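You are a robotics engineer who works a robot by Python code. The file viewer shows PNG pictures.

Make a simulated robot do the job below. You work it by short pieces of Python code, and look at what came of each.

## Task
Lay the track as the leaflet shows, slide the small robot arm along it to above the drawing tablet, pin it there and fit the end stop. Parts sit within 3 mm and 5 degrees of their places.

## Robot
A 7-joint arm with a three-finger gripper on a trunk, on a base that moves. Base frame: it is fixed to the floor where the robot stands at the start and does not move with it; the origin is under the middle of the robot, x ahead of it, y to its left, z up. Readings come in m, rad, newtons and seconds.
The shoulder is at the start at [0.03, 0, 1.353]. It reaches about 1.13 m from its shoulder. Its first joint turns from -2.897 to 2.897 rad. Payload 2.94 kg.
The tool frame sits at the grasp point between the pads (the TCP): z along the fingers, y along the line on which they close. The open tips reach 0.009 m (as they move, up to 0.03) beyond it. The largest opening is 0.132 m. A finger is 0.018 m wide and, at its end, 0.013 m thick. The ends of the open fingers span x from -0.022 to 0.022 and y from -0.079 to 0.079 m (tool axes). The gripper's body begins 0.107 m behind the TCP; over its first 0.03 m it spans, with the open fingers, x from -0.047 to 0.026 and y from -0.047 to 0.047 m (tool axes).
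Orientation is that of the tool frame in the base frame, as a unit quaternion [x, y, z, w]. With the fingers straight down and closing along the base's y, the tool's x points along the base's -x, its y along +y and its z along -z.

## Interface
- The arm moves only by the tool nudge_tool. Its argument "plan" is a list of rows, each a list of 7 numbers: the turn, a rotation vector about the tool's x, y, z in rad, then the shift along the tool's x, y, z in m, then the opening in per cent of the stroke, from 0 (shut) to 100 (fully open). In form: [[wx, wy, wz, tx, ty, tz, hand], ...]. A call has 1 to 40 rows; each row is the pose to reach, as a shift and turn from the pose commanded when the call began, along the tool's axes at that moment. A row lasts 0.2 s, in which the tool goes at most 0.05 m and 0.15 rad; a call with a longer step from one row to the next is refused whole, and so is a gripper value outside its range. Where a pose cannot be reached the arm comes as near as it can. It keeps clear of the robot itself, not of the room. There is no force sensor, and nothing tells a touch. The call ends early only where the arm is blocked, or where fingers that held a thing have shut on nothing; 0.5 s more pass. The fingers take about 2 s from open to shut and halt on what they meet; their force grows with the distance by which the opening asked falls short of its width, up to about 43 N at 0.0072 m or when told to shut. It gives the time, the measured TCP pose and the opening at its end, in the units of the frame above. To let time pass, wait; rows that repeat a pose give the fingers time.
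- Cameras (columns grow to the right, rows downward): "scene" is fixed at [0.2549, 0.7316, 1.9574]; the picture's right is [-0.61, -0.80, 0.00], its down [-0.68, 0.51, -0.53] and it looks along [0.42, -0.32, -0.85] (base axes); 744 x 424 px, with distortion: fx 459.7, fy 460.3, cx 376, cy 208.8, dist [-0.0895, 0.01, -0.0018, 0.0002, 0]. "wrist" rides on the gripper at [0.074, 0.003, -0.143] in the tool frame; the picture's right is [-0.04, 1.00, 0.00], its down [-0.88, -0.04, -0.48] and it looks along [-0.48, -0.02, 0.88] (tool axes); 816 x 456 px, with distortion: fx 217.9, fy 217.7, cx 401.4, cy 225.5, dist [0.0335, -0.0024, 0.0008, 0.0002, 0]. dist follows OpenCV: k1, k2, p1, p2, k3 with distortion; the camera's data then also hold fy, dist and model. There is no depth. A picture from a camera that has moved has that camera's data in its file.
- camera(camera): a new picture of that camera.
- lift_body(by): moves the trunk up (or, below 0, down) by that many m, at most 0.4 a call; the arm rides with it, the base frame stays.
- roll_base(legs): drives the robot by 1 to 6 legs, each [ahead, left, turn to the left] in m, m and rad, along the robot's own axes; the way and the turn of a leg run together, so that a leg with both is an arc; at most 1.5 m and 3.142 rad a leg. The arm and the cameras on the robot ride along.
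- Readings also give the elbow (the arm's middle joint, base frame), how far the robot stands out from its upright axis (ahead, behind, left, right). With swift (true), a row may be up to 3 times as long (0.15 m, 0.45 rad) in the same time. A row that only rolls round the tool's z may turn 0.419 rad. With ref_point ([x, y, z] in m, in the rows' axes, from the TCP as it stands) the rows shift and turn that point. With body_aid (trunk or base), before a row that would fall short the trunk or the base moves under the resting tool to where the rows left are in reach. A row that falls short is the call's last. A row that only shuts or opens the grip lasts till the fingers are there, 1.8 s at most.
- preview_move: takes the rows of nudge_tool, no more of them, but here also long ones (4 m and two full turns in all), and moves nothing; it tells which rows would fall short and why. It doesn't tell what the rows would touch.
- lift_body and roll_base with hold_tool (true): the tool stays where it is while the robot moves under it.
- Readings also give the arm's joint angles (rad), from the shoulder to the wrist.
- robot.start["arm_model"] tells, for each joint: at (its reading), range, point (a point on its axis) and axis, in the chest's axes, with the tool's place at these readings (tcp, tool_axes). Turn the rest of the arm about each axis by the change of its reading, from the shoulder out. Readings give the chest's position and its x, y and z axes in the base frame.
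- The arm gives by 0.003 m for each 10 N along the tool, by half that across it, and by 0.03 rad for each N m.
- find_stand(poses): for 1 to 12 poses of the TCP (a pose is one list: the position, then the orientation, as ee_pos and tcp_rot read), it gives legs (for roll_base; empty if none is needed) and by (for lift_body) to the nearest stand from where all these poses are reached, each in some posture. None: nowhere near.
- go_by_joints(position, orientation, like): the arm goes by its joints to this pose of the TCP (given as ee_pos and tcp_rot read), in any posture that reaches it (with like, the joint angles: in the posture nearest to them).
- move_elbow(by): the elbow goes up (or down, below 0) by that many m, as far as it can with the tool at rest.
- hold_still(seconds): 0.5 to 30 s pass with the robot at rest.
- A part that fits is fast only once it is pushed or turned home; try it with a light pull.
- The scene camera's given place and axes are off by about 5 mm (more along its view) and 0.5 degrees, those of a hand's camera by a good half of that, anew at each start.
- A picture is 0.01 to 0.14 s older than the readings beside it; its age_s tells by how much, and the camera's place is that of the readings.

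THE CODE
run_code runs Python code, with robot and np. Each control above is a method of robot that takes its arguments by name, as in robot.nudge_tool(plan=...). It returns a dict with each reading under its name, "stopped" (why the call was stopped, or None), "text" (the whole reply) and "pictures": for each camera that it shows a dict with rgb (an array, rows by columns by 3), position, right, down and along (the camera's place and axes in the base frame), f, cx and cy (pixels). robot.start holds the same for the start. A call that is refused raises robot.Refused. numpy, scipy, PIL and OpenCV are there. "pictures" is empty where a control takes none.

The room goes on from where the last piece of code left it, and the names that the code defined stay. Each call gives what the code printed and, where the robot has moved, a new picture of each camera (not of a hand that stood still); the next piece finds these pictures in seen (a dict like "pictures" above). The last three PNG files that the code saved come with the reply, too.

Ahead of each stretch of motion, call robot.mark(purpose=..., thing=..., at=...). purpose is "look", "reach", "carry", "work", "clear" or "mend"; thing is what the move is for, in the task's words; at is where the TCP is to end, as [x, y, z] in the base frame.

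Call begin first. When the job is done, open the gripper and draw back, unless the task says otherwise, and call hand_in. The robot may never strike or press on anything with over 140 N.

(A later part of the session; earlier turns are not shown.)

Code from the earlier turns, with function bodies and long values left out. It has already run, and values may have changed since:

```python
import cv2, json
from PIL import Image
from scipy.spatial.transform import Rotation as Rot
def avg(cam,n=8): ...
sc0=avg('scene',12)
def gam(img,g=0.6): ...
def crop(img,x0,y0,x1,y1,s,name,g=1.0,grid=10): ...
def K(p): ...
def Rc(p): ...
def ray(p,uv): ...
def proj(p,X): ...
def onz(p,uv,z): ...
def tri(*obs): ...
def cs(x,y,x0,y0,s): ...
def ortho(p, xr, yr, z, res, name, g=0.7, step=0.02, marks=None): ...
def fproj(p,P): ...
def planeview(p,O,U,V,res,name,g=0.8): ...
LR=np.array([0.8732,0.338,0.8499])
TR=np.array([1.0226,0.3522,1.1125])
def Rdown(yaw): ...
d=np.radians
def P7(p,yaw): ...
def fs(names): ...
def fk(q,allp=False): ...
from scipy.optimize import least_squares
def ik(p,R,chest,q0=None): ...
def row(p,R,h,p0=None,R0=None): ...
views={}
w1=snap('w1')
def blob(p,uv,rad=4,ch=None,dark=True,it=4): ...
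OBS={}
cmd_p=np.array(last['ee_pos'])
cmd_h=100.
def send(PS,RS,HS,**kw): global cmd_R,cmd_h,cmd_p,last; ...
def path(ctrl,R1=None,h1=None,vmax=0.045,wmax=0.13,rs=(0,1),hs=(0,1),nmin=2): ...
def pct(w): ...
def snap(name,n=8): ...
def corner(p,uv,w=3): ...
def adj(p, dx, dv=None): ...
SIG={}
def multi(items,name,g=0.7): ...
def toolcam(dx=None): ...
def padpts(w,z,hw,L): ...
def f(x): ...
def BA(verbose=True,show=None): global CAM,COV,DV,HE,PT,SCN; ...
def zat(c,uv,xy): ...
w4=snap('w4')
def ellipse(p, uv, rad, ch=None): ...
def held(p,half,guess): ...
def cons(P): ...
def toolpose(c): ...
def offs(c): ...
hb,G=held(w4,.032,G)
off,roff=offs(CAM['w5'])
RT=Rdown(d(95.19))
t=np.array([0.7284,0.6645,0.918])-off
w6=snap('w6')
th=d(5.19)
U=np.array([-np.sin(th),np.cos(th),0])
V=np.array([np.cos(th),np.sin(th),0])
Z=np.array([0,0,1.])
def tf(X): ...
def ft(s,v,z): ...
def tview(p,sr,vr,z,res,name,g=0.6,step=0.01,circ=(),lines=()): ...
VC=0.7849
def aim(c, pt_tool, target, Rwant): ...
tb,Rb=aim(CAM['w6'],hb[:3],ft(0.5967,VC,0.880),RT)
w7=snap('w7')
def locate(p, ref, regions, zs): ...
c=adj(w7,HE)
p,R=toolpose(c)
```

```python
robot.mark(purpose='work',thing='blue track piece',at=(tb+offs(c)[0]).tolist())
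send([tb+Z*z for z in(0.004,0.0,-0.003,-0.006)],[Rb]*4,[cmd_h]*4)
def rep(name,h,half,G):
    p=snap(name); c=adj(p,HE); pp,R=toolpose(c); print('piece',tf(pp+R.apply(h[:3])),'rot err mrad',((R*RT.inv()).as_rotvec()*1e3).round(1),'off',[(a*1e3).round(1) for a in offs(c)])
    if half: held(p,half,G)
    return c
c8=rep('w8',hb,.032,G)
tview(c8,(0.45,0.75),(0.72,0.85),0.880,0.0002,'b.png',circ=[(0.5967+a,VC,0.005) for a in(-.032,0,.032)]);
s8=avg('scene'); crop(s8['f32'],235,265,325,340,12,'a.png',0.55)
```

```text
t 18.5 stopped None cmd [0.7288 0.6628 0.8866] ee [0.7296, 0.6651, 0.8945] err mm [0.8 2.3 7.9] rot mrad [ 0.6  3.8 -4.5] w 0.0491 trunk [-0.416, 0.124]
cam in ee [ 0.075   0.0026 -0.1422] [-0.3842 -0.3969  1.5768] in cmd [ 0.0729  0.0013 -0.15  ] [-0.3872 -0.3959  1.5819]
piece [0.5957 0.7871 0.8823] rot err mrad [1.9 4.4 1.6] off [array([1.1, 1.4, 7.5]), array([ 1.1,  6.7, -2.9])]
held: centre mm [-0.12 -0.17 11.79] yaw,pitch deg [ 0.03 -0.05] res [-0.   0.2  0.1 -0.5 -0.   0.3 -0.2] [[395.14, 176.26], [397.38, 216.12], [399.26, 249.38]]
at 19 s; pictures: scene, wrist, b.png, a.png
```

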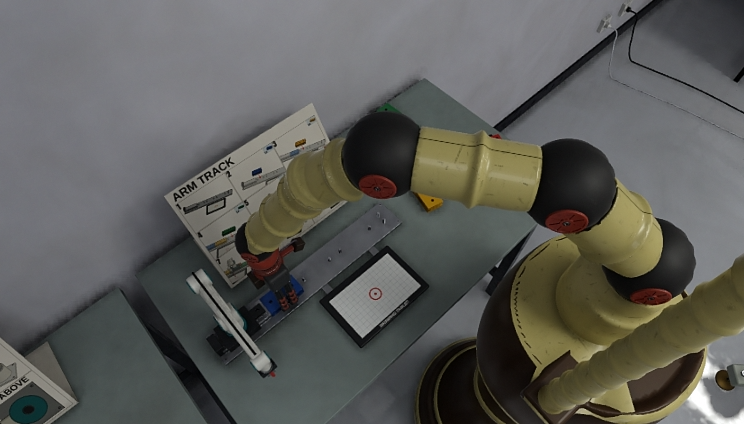

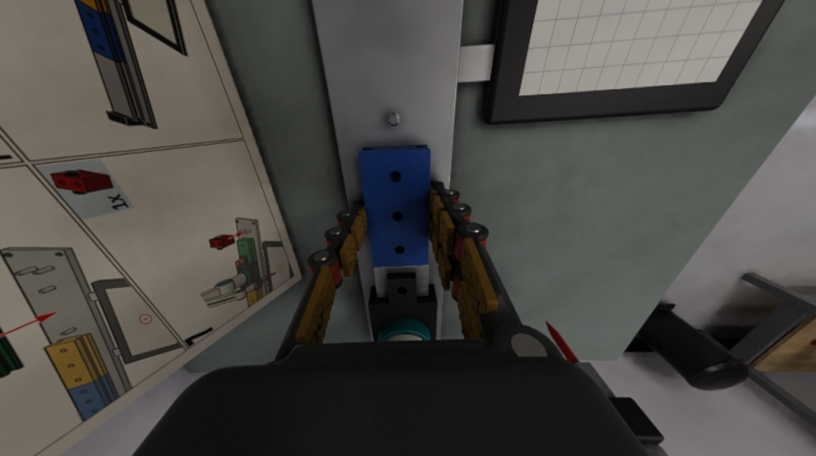

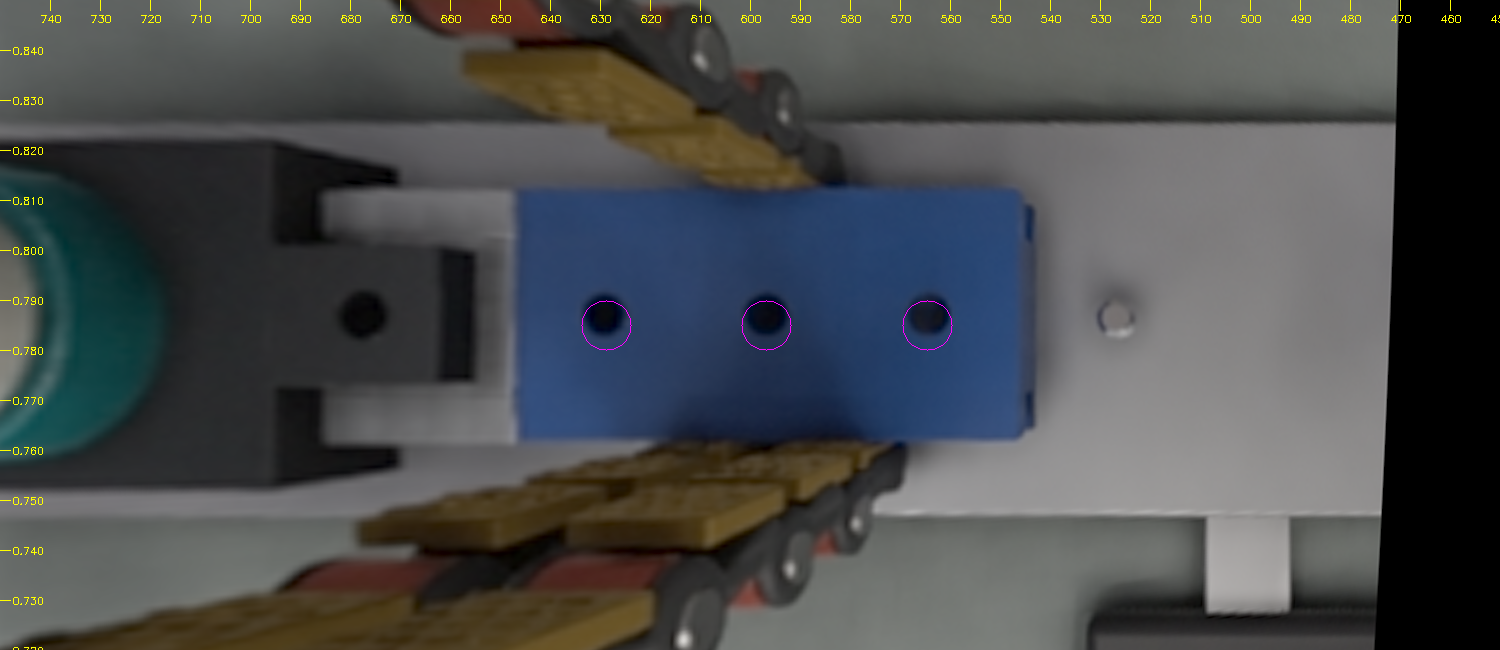

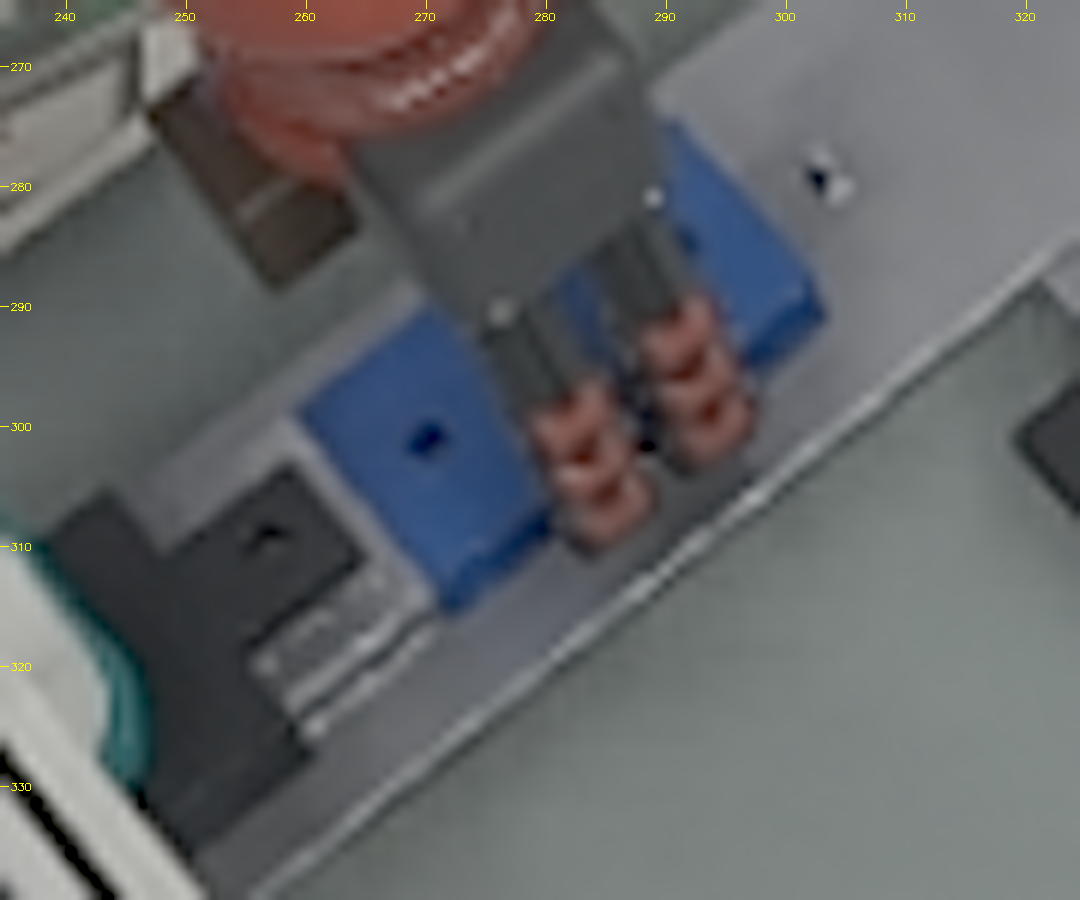

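```python
def patch(c,X,e1,e2,half,n=41):
    a,b=np.meshgrid(np.linspace(-half,half,n),np.linspace(-half,half,n)); P=X+a[...,None]*e1+b[...,None]*e2
    Y=(P.reshape(-1,3)-c['position'])@Rc(c)
    if (Y[:,2]<0.02).any() or (np.hypot(Y[:,0],Y[:,1])/Y[:,2]>2.2).any(): return None
    uv=fproj(c,P).reshape(n,n,2).astype(np.float32); H,W=c['f32'].shape[:2]
    if uv.min()<1 or uv[...,0].max()>W-2 or uv[...,1].max()>H-2: return None
    if 'gray' not in c: c['gray']=c['f32'].mean(2).astype(np.float32)
    return cv2.remap(c['gray'],uv[...,0],uv[...,1],cv2.INTER_CUBIC)
def match(ref,c,X,e1,e2,half=0.01,srch=0.005):
    n=41; res=2*half/(n-1); m=int(srch/res)
    A=patch(ref,X,e1,e2,half,n); B=patch(c,X,e1,e2,half+m*res,n+2*m)
    if A is None or B is None: return None
    M=cv2.matchTemplate(B,A,cv2.TM_CCOEFF_NORMED); j,i=np.unravel_index(M.argmax(),M.shape)
    if M.max()<0.85 or min(i,j)==0 or max(i,j)==2*m: return None
    g=np.array([M[j,i+1]-M[j,i-1],M[j+1,i]-M[j-1,i]])/2; hxy=(M[j+1,i+1]+M[j-1,i-1]-M[j+1,i-1]-M[j-1,i+1])/4
    Hh=np.array([[M[j,i+1]+M[j,i-1]-2*M[j,i],hxy],[hxy,M[j+1,i]+M[j-1,i]-2*M[j,i]]]); ev=np.linalg.eigvalsh(-Hh)
    if ev[0]<0.15*ev[1]: return None
    dd=-np.linalg.solve(Hh,g)
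    return fproj(c,X+(i-m+dd[0])*res*e1+(j-m+dd[1])*res*e2)[0]
e1=U.copy(); e2=(TR-LR); e2=e2-U*(e2@U); e2/=np.linalg.norm(e2); nL=np.cross(e1,e2); OL=LR+[-0.004,0.002,0.004]
for it in range(2):
    Q=[]
    for a in np.arange(0.02,0.42,0.015):
        for b in np.arange(0.01,0.29,0.015):
            X=OL+a*e1+b*e2
            for ref,o in(('w5','w6'),('w5','w2'),('w5','w1')):
                uv=match(CAM[ref],CAM[o],X,e1,e2,0.012,0.008)
                if uv is not None:
                    Y,res=tri((CAM[ref],fproj(CAM[ref],X)[0]),(CAM[o],uv))
                    if np.abs(res).max()<1: Q.append(Y)
    Q=np.array(Q); 
    for _ in range(3):
        m=Q.mean(0); nn=np.linalg.svd(Q-m)[2][2]; dq=(Q-m)@nn; Q=Q[abs(dq)<2.5*dq.std()]
    print(len(Q),dq.std(),nn,(OL-m)@nn); OL=OL-nn*((OL-m)@nn); e1=e1-nn*(e1@nn); e1/=np.linalg.norm(e1); e2=e2-nn*(e2@nn); e2/=np.linalg.norm(e2)
LM=[]
for a in np.arange(0.01,0.43,0.02):
    for b in np.arange(0.01,0.25,0.02): LM.append((OL+a*e1+b*e2,e1,e2))
sT,vT,zT=tf(PT['T'])
for a in np.linspace(-0.1,0.1,9):
    for b in np.linspace(-0.0625,0.0625,5): LM.append((ft(sT+a,vT+b,zT),U,V))
def locate(p,refs=('w6','w5'),extra=(),quiet=False):
    c=adj(p,HE)
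    for it in range(2):
        XS=[];UV=[]
        for X,a,b in LM:
            for ref in refs:
                uv=match(CAM[ref],c,X,a,b,0.01,0.005 if it==0 else 0.002)
                if uv is not None: XS.append(X);UV.append(uv);break
        for X,uv in extra: XS+=[X]*3;UV+=[uv]*3
        XS=np.array(XS);UV=np.array(UV)
        f=lambda x: np.r_[(fproj(adj(p,HE,x),XS)-UV).ravel()/0.2,x/[.001,.001,.001,.003,.003,.003]]
        s=least_squares(f,np.zeros(6),x_scale=1e-3,loss='soft_l1'); c=adj(p,HE,s.x)
    if not quiet: print('located',len(XS),'dv',(s.x*1e3).round(1),'med res px',np.median(abs(s.fun[:-6]))*0.2)
    return c
for n in('w7','w8'):
    CAM[n]=locate(views[n],('w6',)); pp,R=toolpose(CAM[n]); print('piece',tf(pp+R.apply(hb[:3])),'rot err mrad',((R*RT.inv()).as_rotvec()*1e3).round(1),'off',[(a*1e3).round(1) for a in offs(CAM[n])])
locate(w6,('w5',)); print(DV['w6']*1e3)
tview(CAM['w8'],(0.62,0.72),(0.745,0.825),0.880,0.0001,'b.png',circ=[(0.5967+a,VC,0.005) for a in(-.032,0,.032)]);
for sr in((0.635,0.645),(0.650,0.66),(0.675,0.684)):
    im,ss,vv,_=tview(CAM['w8'],sr,(0.75,0.82),0.88,0.00005,None); pr=im.mean(1); gr=np.abs(np.gradient(pr@[.3,.59,.11]))
    a=(abs(vv-0.81)<.002); b=(abs(vv-0.76)<.002); f=lambda a:(vv[a]*gr[a]**3).sum()/(gr[a]**3).sum(); print(sr,f(a),f(b),f(a)-f(b))
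```

```text
121 0.0007624084824719557 [ 0.8672  0.0838 -0.4909] -9.191413383800876e-05
120 0.0007649237502593145 [ 0.8686  0.0817 -0.4887] 0.00023183731260270596
located 34 dv [-0.6  0.   0.2 -1.1 -3.2  0.1] med res px 0.02642622153499019
piece [0.5968 0.7846 0.8891] rot err mrad [-0.2  2.7  1.8] off [array([-1.5,  2.4,  0.3]), array([-0.9,  5. , -2.7])]
located 29 dv [-2.5  0.7  0.5  1.2 -3.3 -1. ] med res px 0.038828575662449794
piece [0.5968 0.7853 0.8828] rot err mrad [3.1 1.1 0.6] off [array([-0.9,  2.3,  8. ]), array([ 2.3,  3.5, -3.9])]
located 12 dv [ 0.8 -0.9 -0.1  2.8  1.9  0.4] med res px 0.142540663640375
[-0.0866 -0.0781 -0.1965 -0.3233 -0.2673  1.0045]
(0.635, 0.645) 0.8107960778416086 0.7602060278136031 0.05059005002800543
(0.65, 0.66) 0.8103037867759256 0.7594959538553493 0.050807832920576335
(0.675, 0.684) 0.8105447288875965 0.7594979660515933 0.05104676283600329
at 19 s; pictures: b.png
```

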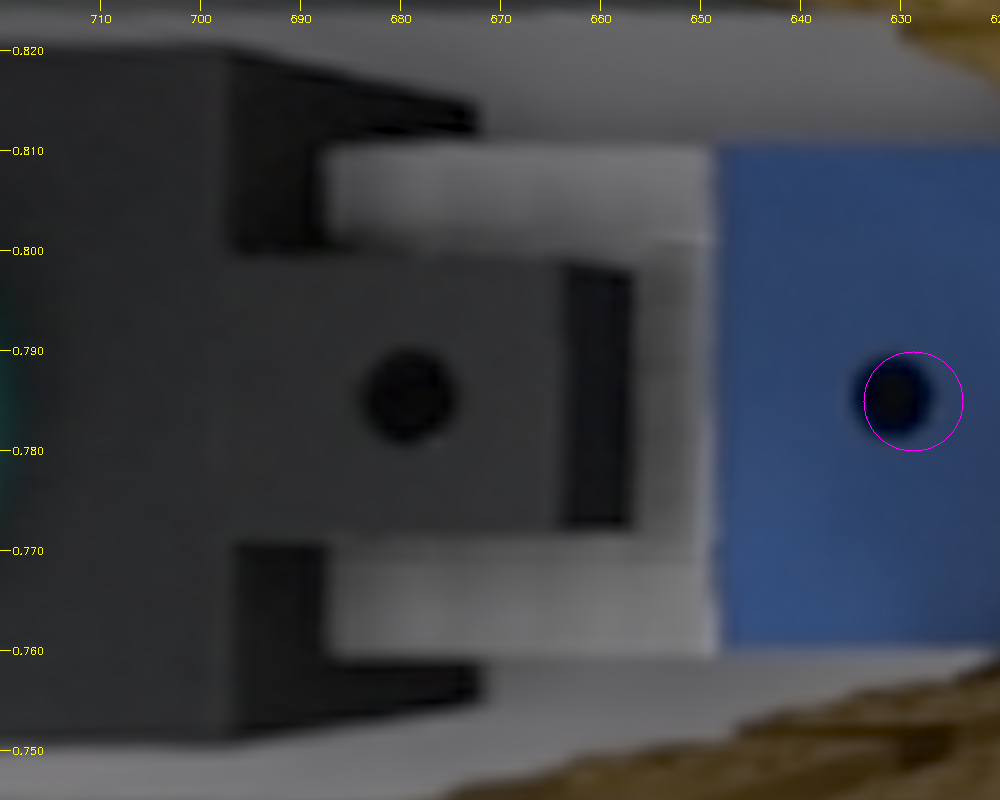

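```python
send([tb+Z*z for z in(-0.001,0.003,0.005)],[Rb]*3,[cmd_h]*3)
def rep(name,h,half=None,G=None,refs=('w6',)):
    p=snap(name); c=CAM[name]=locate(p,refs); pp,R=toolpose(c); print('piece',tf(pp+R.apply(h[:3])),'rot err mrad',((R*RT.inv()).as_rotvec()*1e3).round(1),'off',[(a*1e3).round(1) for a in offs(c)])
    if half: held(p,half,G)
    return c
c9=rep('w9',hb,.032,G)
```

```text
t 19.4 stopped None cmd [0.7288 0.6628 0.8976] ee [0.7289, 0.6634, 0.8944] err mm [ 0.1  0.6 -3.2] rot mrad [-3.8  7.9 -1.6] w 0.0491 trunk [-0.416, 0.124]
cam in ee [ 0.0735  0.004  -0.1429] [-0.3831 -0.4021  1.578 ] in cmd [ 0.0725  0.0027 -0.14  ] [-0.3866 -0.3938  1.5821]
located 30 dv [-1.2  0.8  0.   0.1 -1.  -0.7] med res px 0.03230080258920509
piece [0.5968 0.7847 0.883 ] rot err mrad [0.3 4.1 1.2] off [array([-1.4,  2.3, -2.8]), array([-0.5,  6.5, -3.2])]
held: centre mm [-0.11 -0.18 11.78] yaw,pitch deg [ 0.03 -0.06] res [-0.1  0.2  0.2 -0.6 -0.1  0.3 -0.2] [[395.13, 176.24], [397.35, 216.12], [399.26, 249.35]]
at 19 s; pictures: scene, wrist
```

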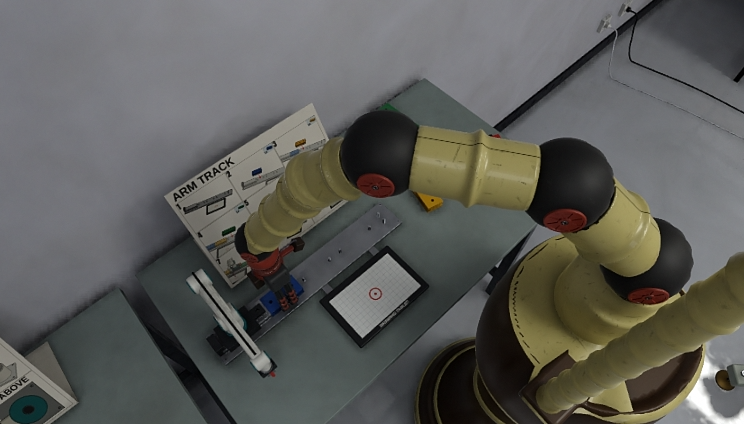

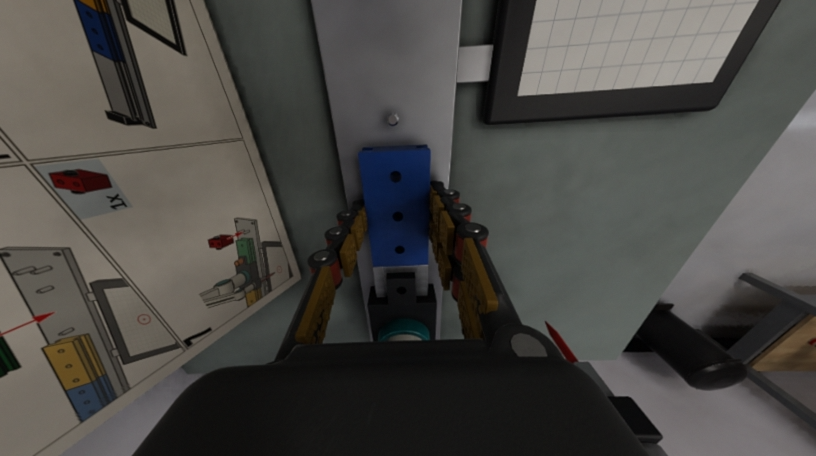

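```python
robot.mark(purpose='clear',thing='blue track piece',at=[0.728,0.665,0.93])
send([tb+Z*0.002]*2,[Rb]*2,[pct(0.05),pct(0.072)])
off=np.array([-0.002,0.0016,0.0]); gy=np.r_[PT['y1'][:2],0.8835]
robot.mark(purpose='reach',thing='yellow track piece',at=gy.tolist())
t=gy-off
send(*path([[cmd_p[0],cmd_p[1],0.945],[0.735,0.60,0.975],[t[0],t[1]+0.03,0.975],[t[0],t[1],0.925]],Rdown(d(-8.4)),rs=(0.12,0.95)))
w10=snap('w10'); s10=avg('scene')
c=adj(w10,HE)
for k in('y0','y1','y2'):
    uv=blob(w10,proj(c,PT[k]),6.5); print(k,uv-proj(c,PT[k]),onz(c,uv,PT[k][2]),PT[k])
crop(s10['f32'],235,265,325,340,12,'a.png',0.55)
```

```text
t 20.4 stopped None cmd [0.7288 0.6628 0.8946] ee [0.7286, 0.6652, 0.8933] err mm [-0.2  2.4 -1.3] rot mrad [ 0.6  3.8 -1.6] w 0.0716 trunk [-0.416, 0.124]
t 25.7 stopped None cmd [0.7576 0.1739 0.925 ] ee [0.7567, 0.1741, 0.9244] err mm [-0.9  0.2 -0.6] rot mrad [ 0.3  4.  -1.6] w 0.0716 trunk [-0.416, 0.124]
cam in ee [ 0.0742  0.0033 -0.1443] [-0.3814 -0.4001  1.5774] in cmd [ 0.0746  0.0036 -0.144 ] [-0.3778 -0.3976  1.5794]
y0 [-0.5334  1.4897] [0.7152 0.181  0.8718] [0.7141 0.1817 0.8718]
y1 [-0.4847  1.5332] [0.7571 0.1747 0.8718] [0.7556 0.1755 0.8718]
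y2 [-0.4923  1.5479] [0.7989 0.1684 0.8718] [0.7972 0.1693 0.8718]
at 26 s; pictures: scene, wrist, a.png
```

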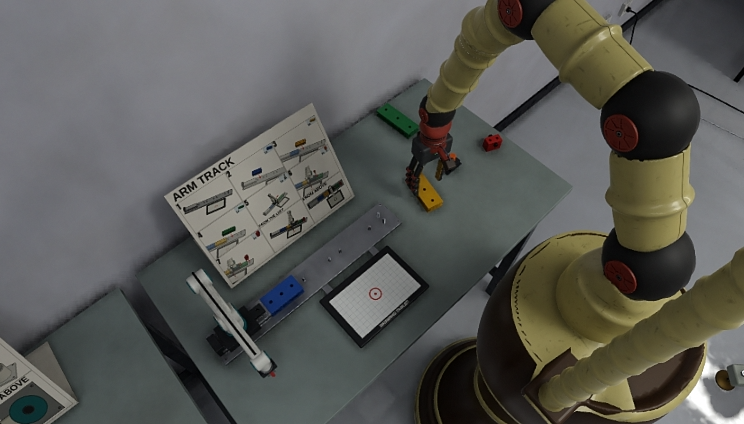

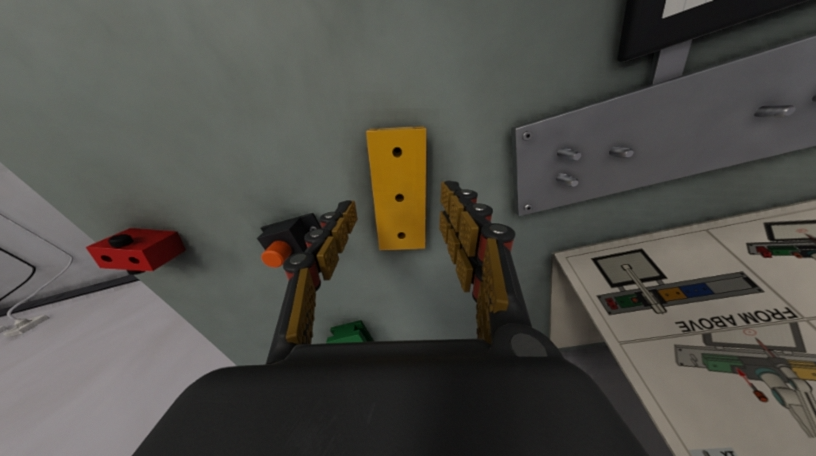

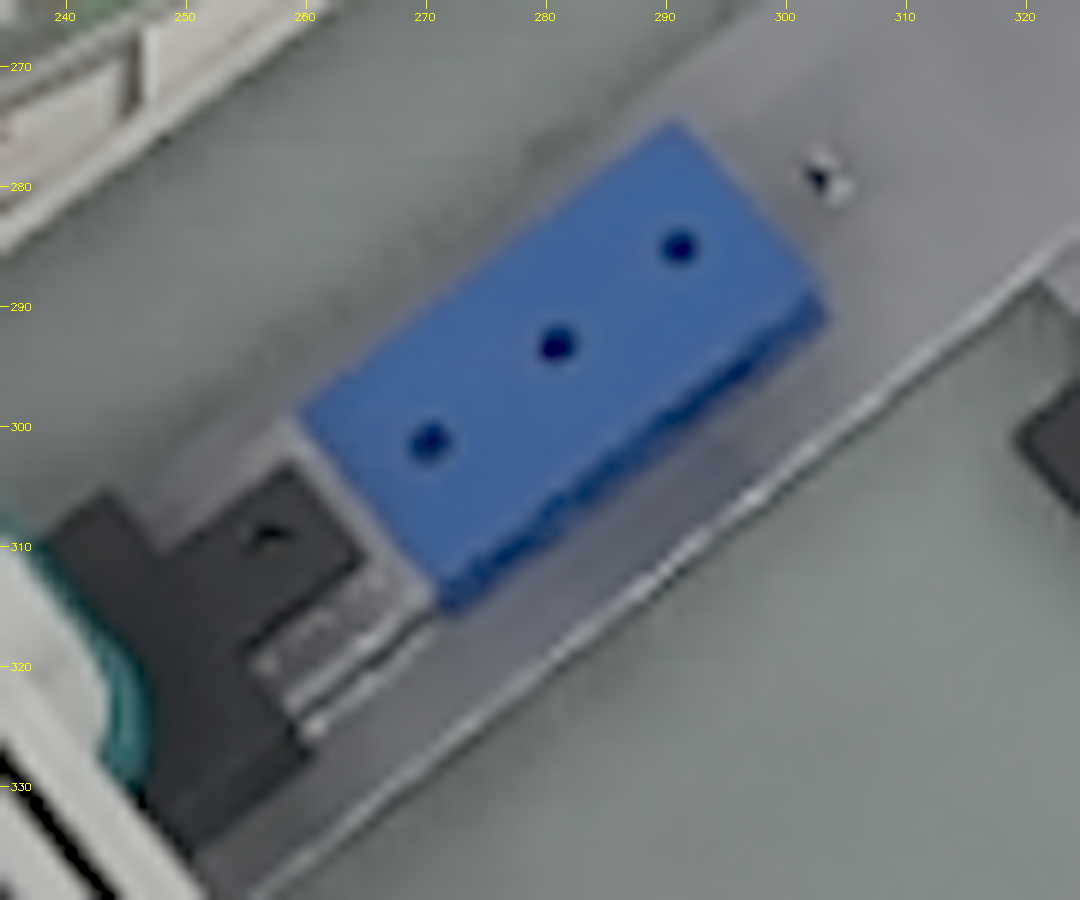

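```python
for k in('y0','y1','y2'): OBS[('w10',k)]=blob(w10,proj(c,PT[k])+[-.5,1.5],6.5)
SIG[('w10','y0')]=0.5
for k in('r0','r1'): OBS[('w10',k)]=blob(w10,proj(c,PT[k]),6.5,ch=[1,0,0]); SIG[('w10',k)]=0.5
BA(show=['y','r'])
tg,Rg=aim(CAM['w10'],np.array([0,0,0.0115]),PT['y1'],Rdown(d(-8.45))); print(tg-cmd_p)
a,b,h=path([tg],Rg,vmax=0.02)
send(a+[tg],b+[Rg],h+[pct(0.036)])
w11=snap('w11')
G=fproj(toolcam(),[[.042,0,.0118],[0,0,.0118],[-.042,0,.0118]])
hy,G=held(w11,.042,G)
crop(w11['f32'],280,110,540,340,5,'a.png',0.7)
crop(w10['f32'],505,110,665,230,8,'b.png',0.7)
```

```text
cost 13.4 scene [-0.5  2.1  2.8 -1.6  2.1 -0.8] HE [ 2.3 -0.7 -1.9  0.7  2.5  0.9] sd [0.6 0.6 0.9 1.4 1.3 1.4]
w0 [ 0.1  0.4 -0.2 -0.3  0.2 -0.9]
w1 [ 0.1 -0.3  0.6  0.8 -1.3  1.6]
w10 [-0.3  0.1 -0.6  1.9  1.8  0.3]
w2 [ 0.1 -0.2  0.3 -0.5 -0.  -2.4]
w3 [-0.  -0.   0.   0.4 -0.   0. ]
w5 [ 0.1  0.1  0.1  0.9 -0.1  0.1]
w6 [-0.  -0.1 -0.1 -0.2 -0.2  1.1]
w7 [ 0.  -0.  -0.1 -0.1 -0.5  0.1]
r0 [ 0.7658 -0.095   0.8861] [0.7 0.7 1.1] {'s0': [0.1, -0.0], 'w0': [0.1, 0.0], 'w1': [-0.1, 0.1], 'w3': [0.0, -0.0], 'w10': [0.1, -0.1]}
r1 [ 0.7589 -0.118   0.8861] [0.7 0.7 1.1] {'s0': [0.1, 0.0], 'w0': [0.1, -0.0], 'w1': [0.0, -0.0], 'w2': [0.1, 0.0], 'w3': [-0.1, 0.0], 'w10': [0.1, -0.1]}
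y0 [0.7141 0.1813 0.8721] [0.5 0.6 1. ] {'s0': [-0.1, 0.0], 'w1': [-0.0, -0.0], 'w2': [0.0, 0.1], 'w3': [-0.0, 0.0], 'w10': [-0.0, 0.1]}
y1 [0.7557 0.1751 0.8722] [0.5 0.6 1. ] {'s0': [0.1, 0.1], 'w2': [-0.0, -0.0], 'w3': [0.1, -0.0], 'w10': [-0.0, -0.0]}
y2 [0.7972 0.1689 0.8722] [0.5 0.6 1.1] {'s0': [-0.0, -0.0], 'w2': [-0.0, -0.0], 'w3': [0.0, 0.0], 'w10': [0.0, -0.0]}
[-0.0004  0.0007 -0.0417]
t 27.9 stopped None cmd [0.7572 0.1746 0.8833] ee [0.7557, 0.1755, 0.8832] err mm [-1.5  0.9 -0.1] rot mrad [-6.5  5.6 -1.9] w 0.0496 trunk [-0.416, 0.124]
cam in ee [ 0.0746  0.004  -0.1422] [-0.3817 -0.3977  1.5786] in cmd [ 0.0755  0.0059 -0.1424] [-0.3722 -0.4002  1.5792]
held: centre mm [-0.28 -0.57 10.1 ] yaw,pitch deg [-0.03 -0.08] res [-0.1  0.2  0.1 -0.5 -0.1  0.3 -0.3] [[394.0, 163.41], [397.16, 217.6], [399.69, 260.32]]
at 28 s; pictures: scene, wrist, a.png, b.png
```

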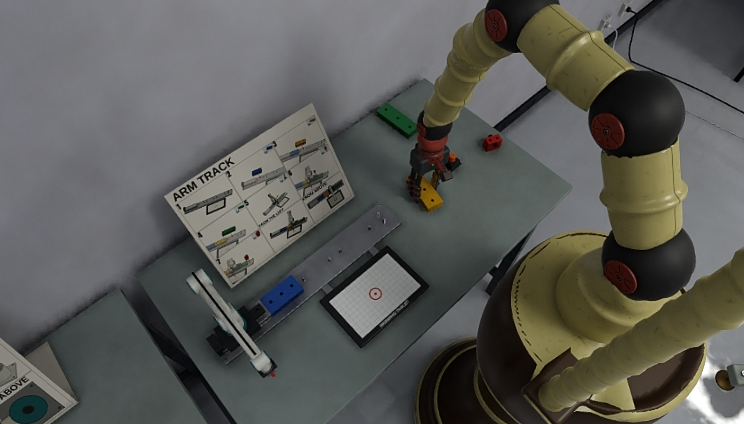

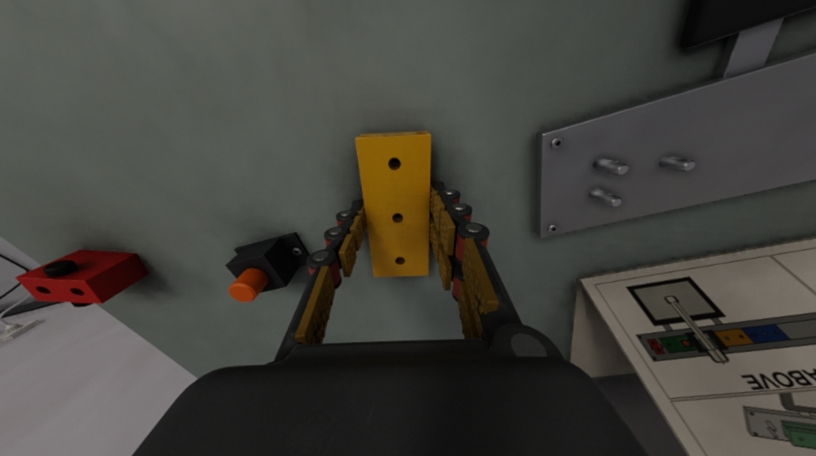

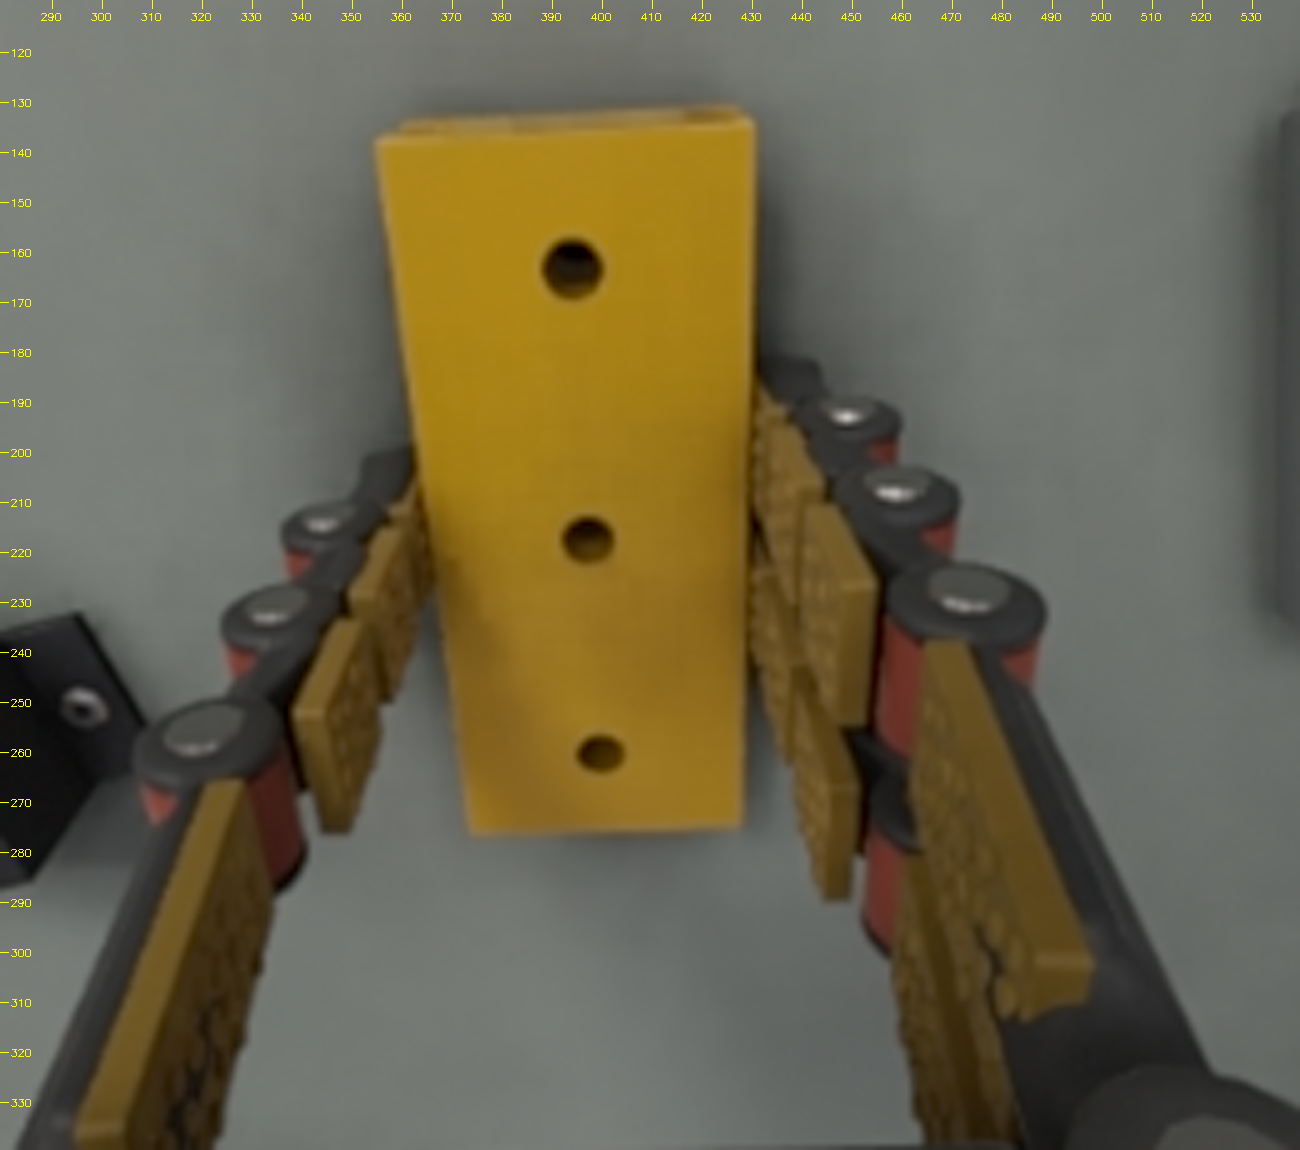

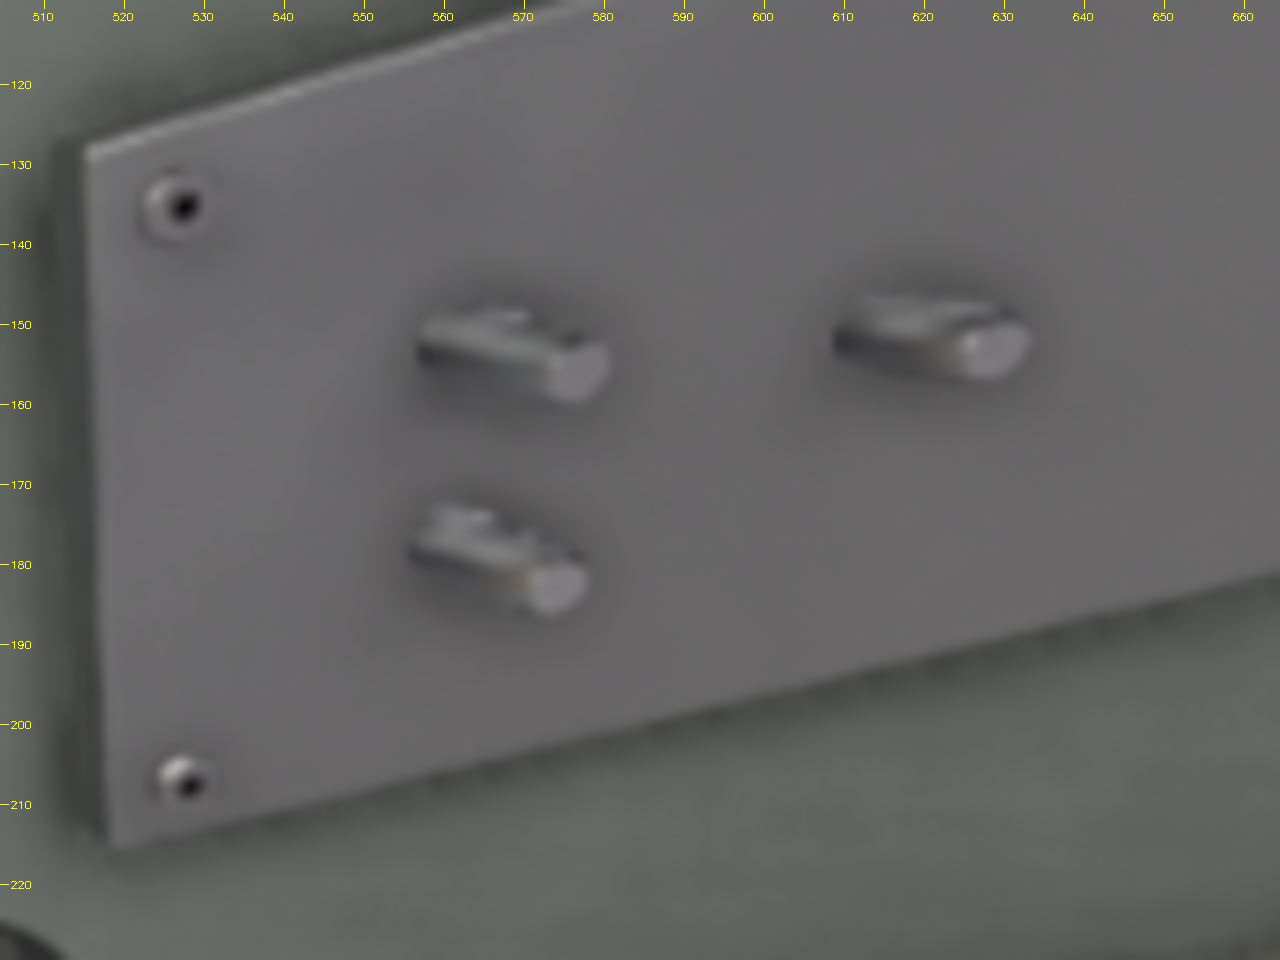

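```python
def hover(h,target,off=(-.0013,.002,0),roff=(-.001,.002,-.004),Rw=None):
    Rw=RT if Rw is None else Rw
    return target-Rw.apply(h[:3])-off, Rot.from_rotvec(-np.array(roff))*Rw
t,Rr=hover(hy,ft(0.4862,VC,0.912))
robot.mark(purpose='carry',thing='yellow track piece',at=ft(0.4867,VC,0.893).tolist())
send(*path([[cmd_p[0],cmd_p[1],0.965],t-U*0.03+Z*0.05,t],Rr,rs=(0.1,0.92)))
c12=rep('w12',hy,.042,G,refs=('w5','w6'))
tview(c12,(0.35,0.65),(0.72,0.85),0.883,0.0002,'a.png',circ=[(0.5967+a,VC,0.005) for a in(-.032,0,.032)]+[(0.4087,VC,.005)]);
```

```text
t 33.2 stopped None cmd [0.7385 0.5529 0.9221] ee [0.7385, 0.5536, 0.9227] err mm [0.  0.7 0.6] rot mrad [-2.5  3.3 -5.5] w 0.0496 trunk [-0.416, 0.124]
cam in ee [ 0.0735  0.0034 -0.1408] [-0.3806 -0.3973  1.5755] in cmd [ 0.0725  0.0032 -0.1416] [-0.3808 -0.3942  1.582 ]
located 61 dv [-0.8 -0.2  0.8  1.8  0.4 -1.7] med res px 0.0800733552273698
piece [0.4853 0.785  0.9115] rot err mrad [-0.9  1.8 -0.7] off [array([-1.1,  1.1, -0.5]), array([-1.9,  3.8, -4.7])]
held: centre mm [-0.22 -0.54 10.11] yaw,pitch deg [-0.01 -0.05] res [-0.2  0.1  0.4 -0.3 -0.2  0.2 -0.2] [[394.08, 163.31], [397.17, 217.5], [399.72, 260.28]]
at 33 s; pictures: scene, wrist, a.png
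```

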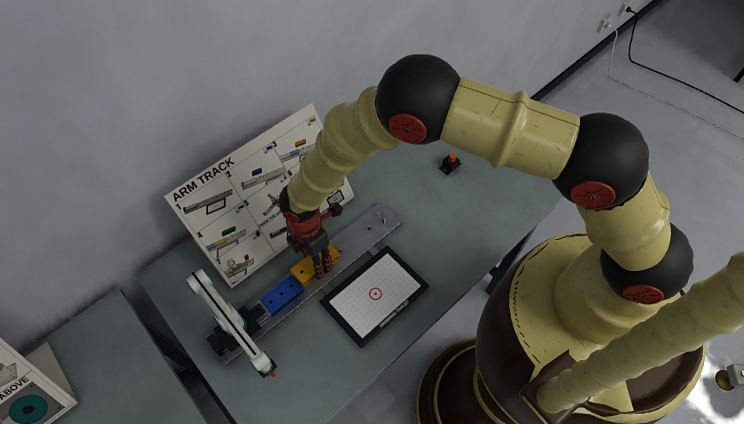

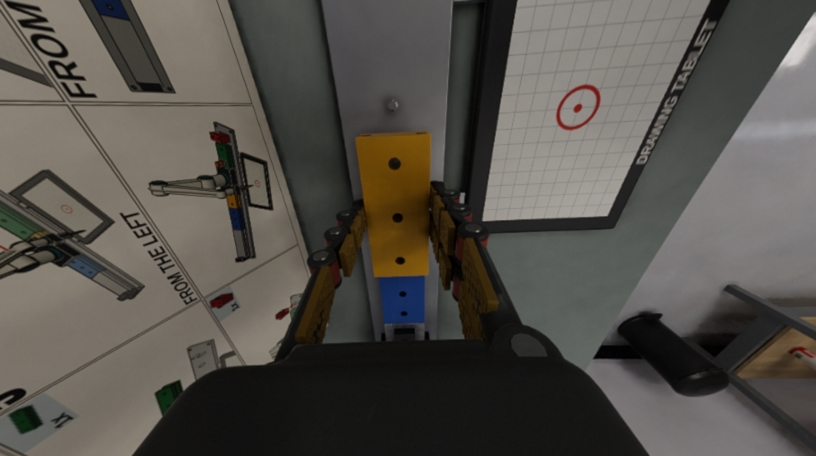

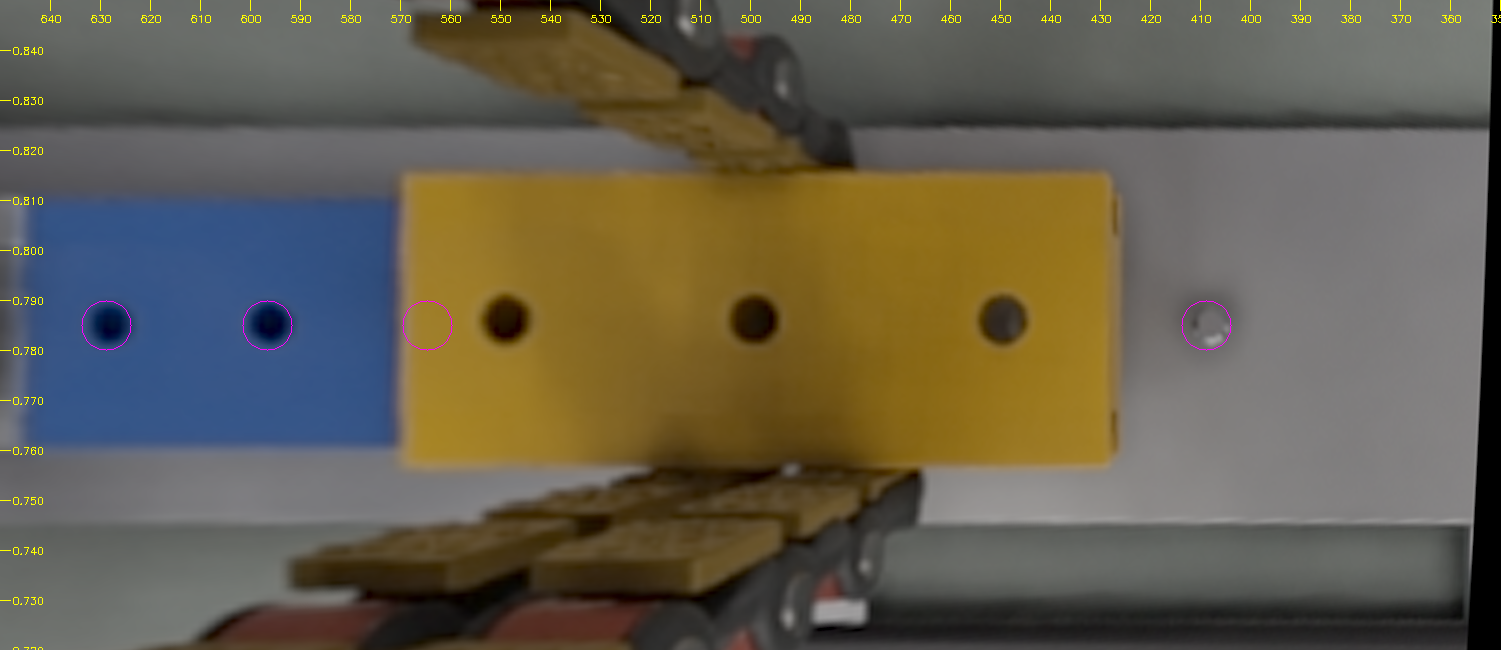

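```python
def seat(thing,c,h,target,name,zs,refs,half=None,G=None,press=0.008,Rw=None):
    t,Rr=aim(c,h[:3],target,RT if Rw is None else Rw)
    r=send([t+Z*z for z in zs],[Rr]*len(zs),[cmd_h]*len(zs))
    c1=rep(name+'a',h,half,G,refs)
    if r['stopped'] or offs(c1)[0][2]-offs(c)[0][2]>0.0022: print('resists'); return t,Rr,False
    robot.mark(purpose='work',thing=thing,at=(t+offs(c)[0]).tolist())
    send([t+Z*z for z in(0.001,-press*.35,-press*.7,-press)],[Rr]*4,[cmd_h]*4)
    c2=rep(name+'b',h,half,G,refs)
    pp,R=toolpose(c2); zz=(pp+R.apply(h[:3]))[2]
    if zz-target[2]>0.0012: print('not home'); return t,Rr,False
    send([t+Z*z for z in(-0.003,0.001,0.003)],[Rr]*3,[cmd_h]*3)
    rep(name+'c',h,half,G,refs)
    return t,Rr,True
ty,Ry,ok=seat('yellow track piece',c12,hy,ft(0.4861,0.7848,0.8828),'w13',(0.026,0.021,0.015,0.009,0.005),('w12',),.042,G)
if ok: tview(CAM['w13c'],(0.35,0.65),(0.72,0.85),0.883,0.0002,'a.png',circ=[(0.5967+a,VC,0.005) for a in(-.032,0,.032)]+[(0.4087,VC,.005)]);
```

```text
t 34.4 stopped None cmd [0.7381 0.5537 0.8984] ee [0.7382, 0.5553, 0.9115] err mm [ 0.1  1.6 13.1] rot mrad [-2.2  9.4 -3.3] w 0.0496 trunk [-0.416, 0.124]
cam in ee [ 0.0733  0.0033 -0.1421] [-0.3832 -0.4011  1.576 ] in cmd [ 0.0715  0.0019 -0.1554] [-0.3891 -0.3936  1.5818]
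located 62 dv [-0.7 -0.8  0.6  1.  -0.1 -1.5] med res px 0.034119433884882255
piece [0.487  0.7853 0.9017] rot err mrad [3.6 5.3 1.1] off [array([-0.6,  2. , 13.4]), array([ 1.7,  9.1, -3.6])]
held: centre mm [ 2.68 -0.07  6.01] yaw,pitch deg [0.07 1.04] res [-0.1 -2.   0.3  5.3 -0.2 -3.3  3.6] [[394.46, 160.23], [397.52, 215.9], [400.02, 261.41]]
resists
at 34 s; pictures: scene, wrist
```

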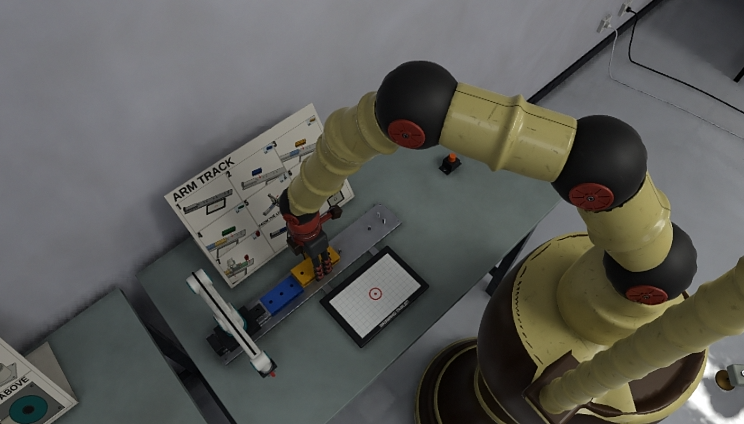

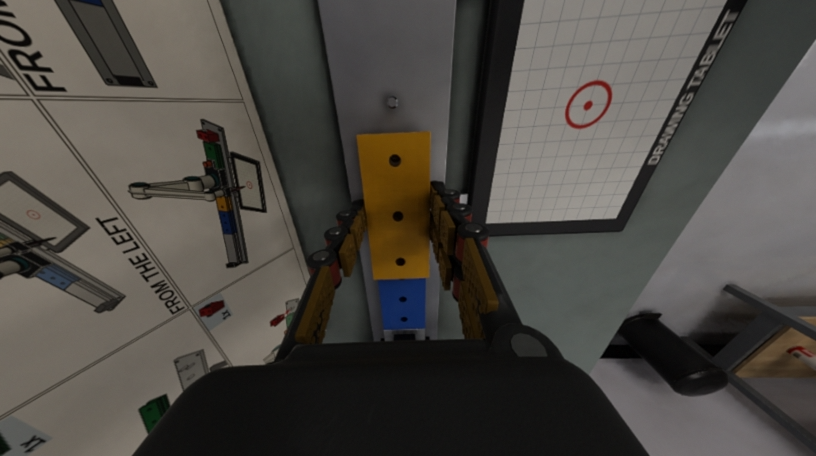

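```python
p=views['w13a']; s13=avg('scene')
def held2(p,half,guess):
    tc=toolcam(); uv=np.array([ellipse(p,blob(p,g,7.5),8.5)[0] for g in guess])
    def f(x):
        u=np.array([np.cos(x[3])*np.cos(x[4]),np.sin(x[3])*np.cos(x[4]),np.sin(x[4])]); return (fproj(tc,[x[:3]+half*u,x[:3],x[:3]-half*u])-uv).ravel()/.1
    s=least_squares(f,[0,0,0.011,0,0],x_scale=1e-3); print('held: centre mm',(s.x[:3]*1e3).round(2),'yaw,pitch deg',np.degrees(s.x[3:]).round(2),'res',s.fun.round(1)); return s.x,uv
held2(views['w12'],.042,G); h2,G2=held2(p,.042,G)
multi([(views['w12']['f32'],335,90,455,335,5),(p['f32'],335,90,455,335,5)],'a.png')
crop(s13['f32'],270,225,360,310,12,'b.png',0.55)
```

```text
held: centre mm [-0.14 -0.53  9.9 ] yaw,pitch deg [ 0.   -0.23] res [-0.2  0.   0.5 -0.  -0.3  0. ]
held: centre mm [ 1.43 -0.2   9.52] yaw,pitch deg [-0.06  4.46] res [-0.  0.  0. -0. -0.  0.]
at 34 s; pictures: a.png, b.png
```

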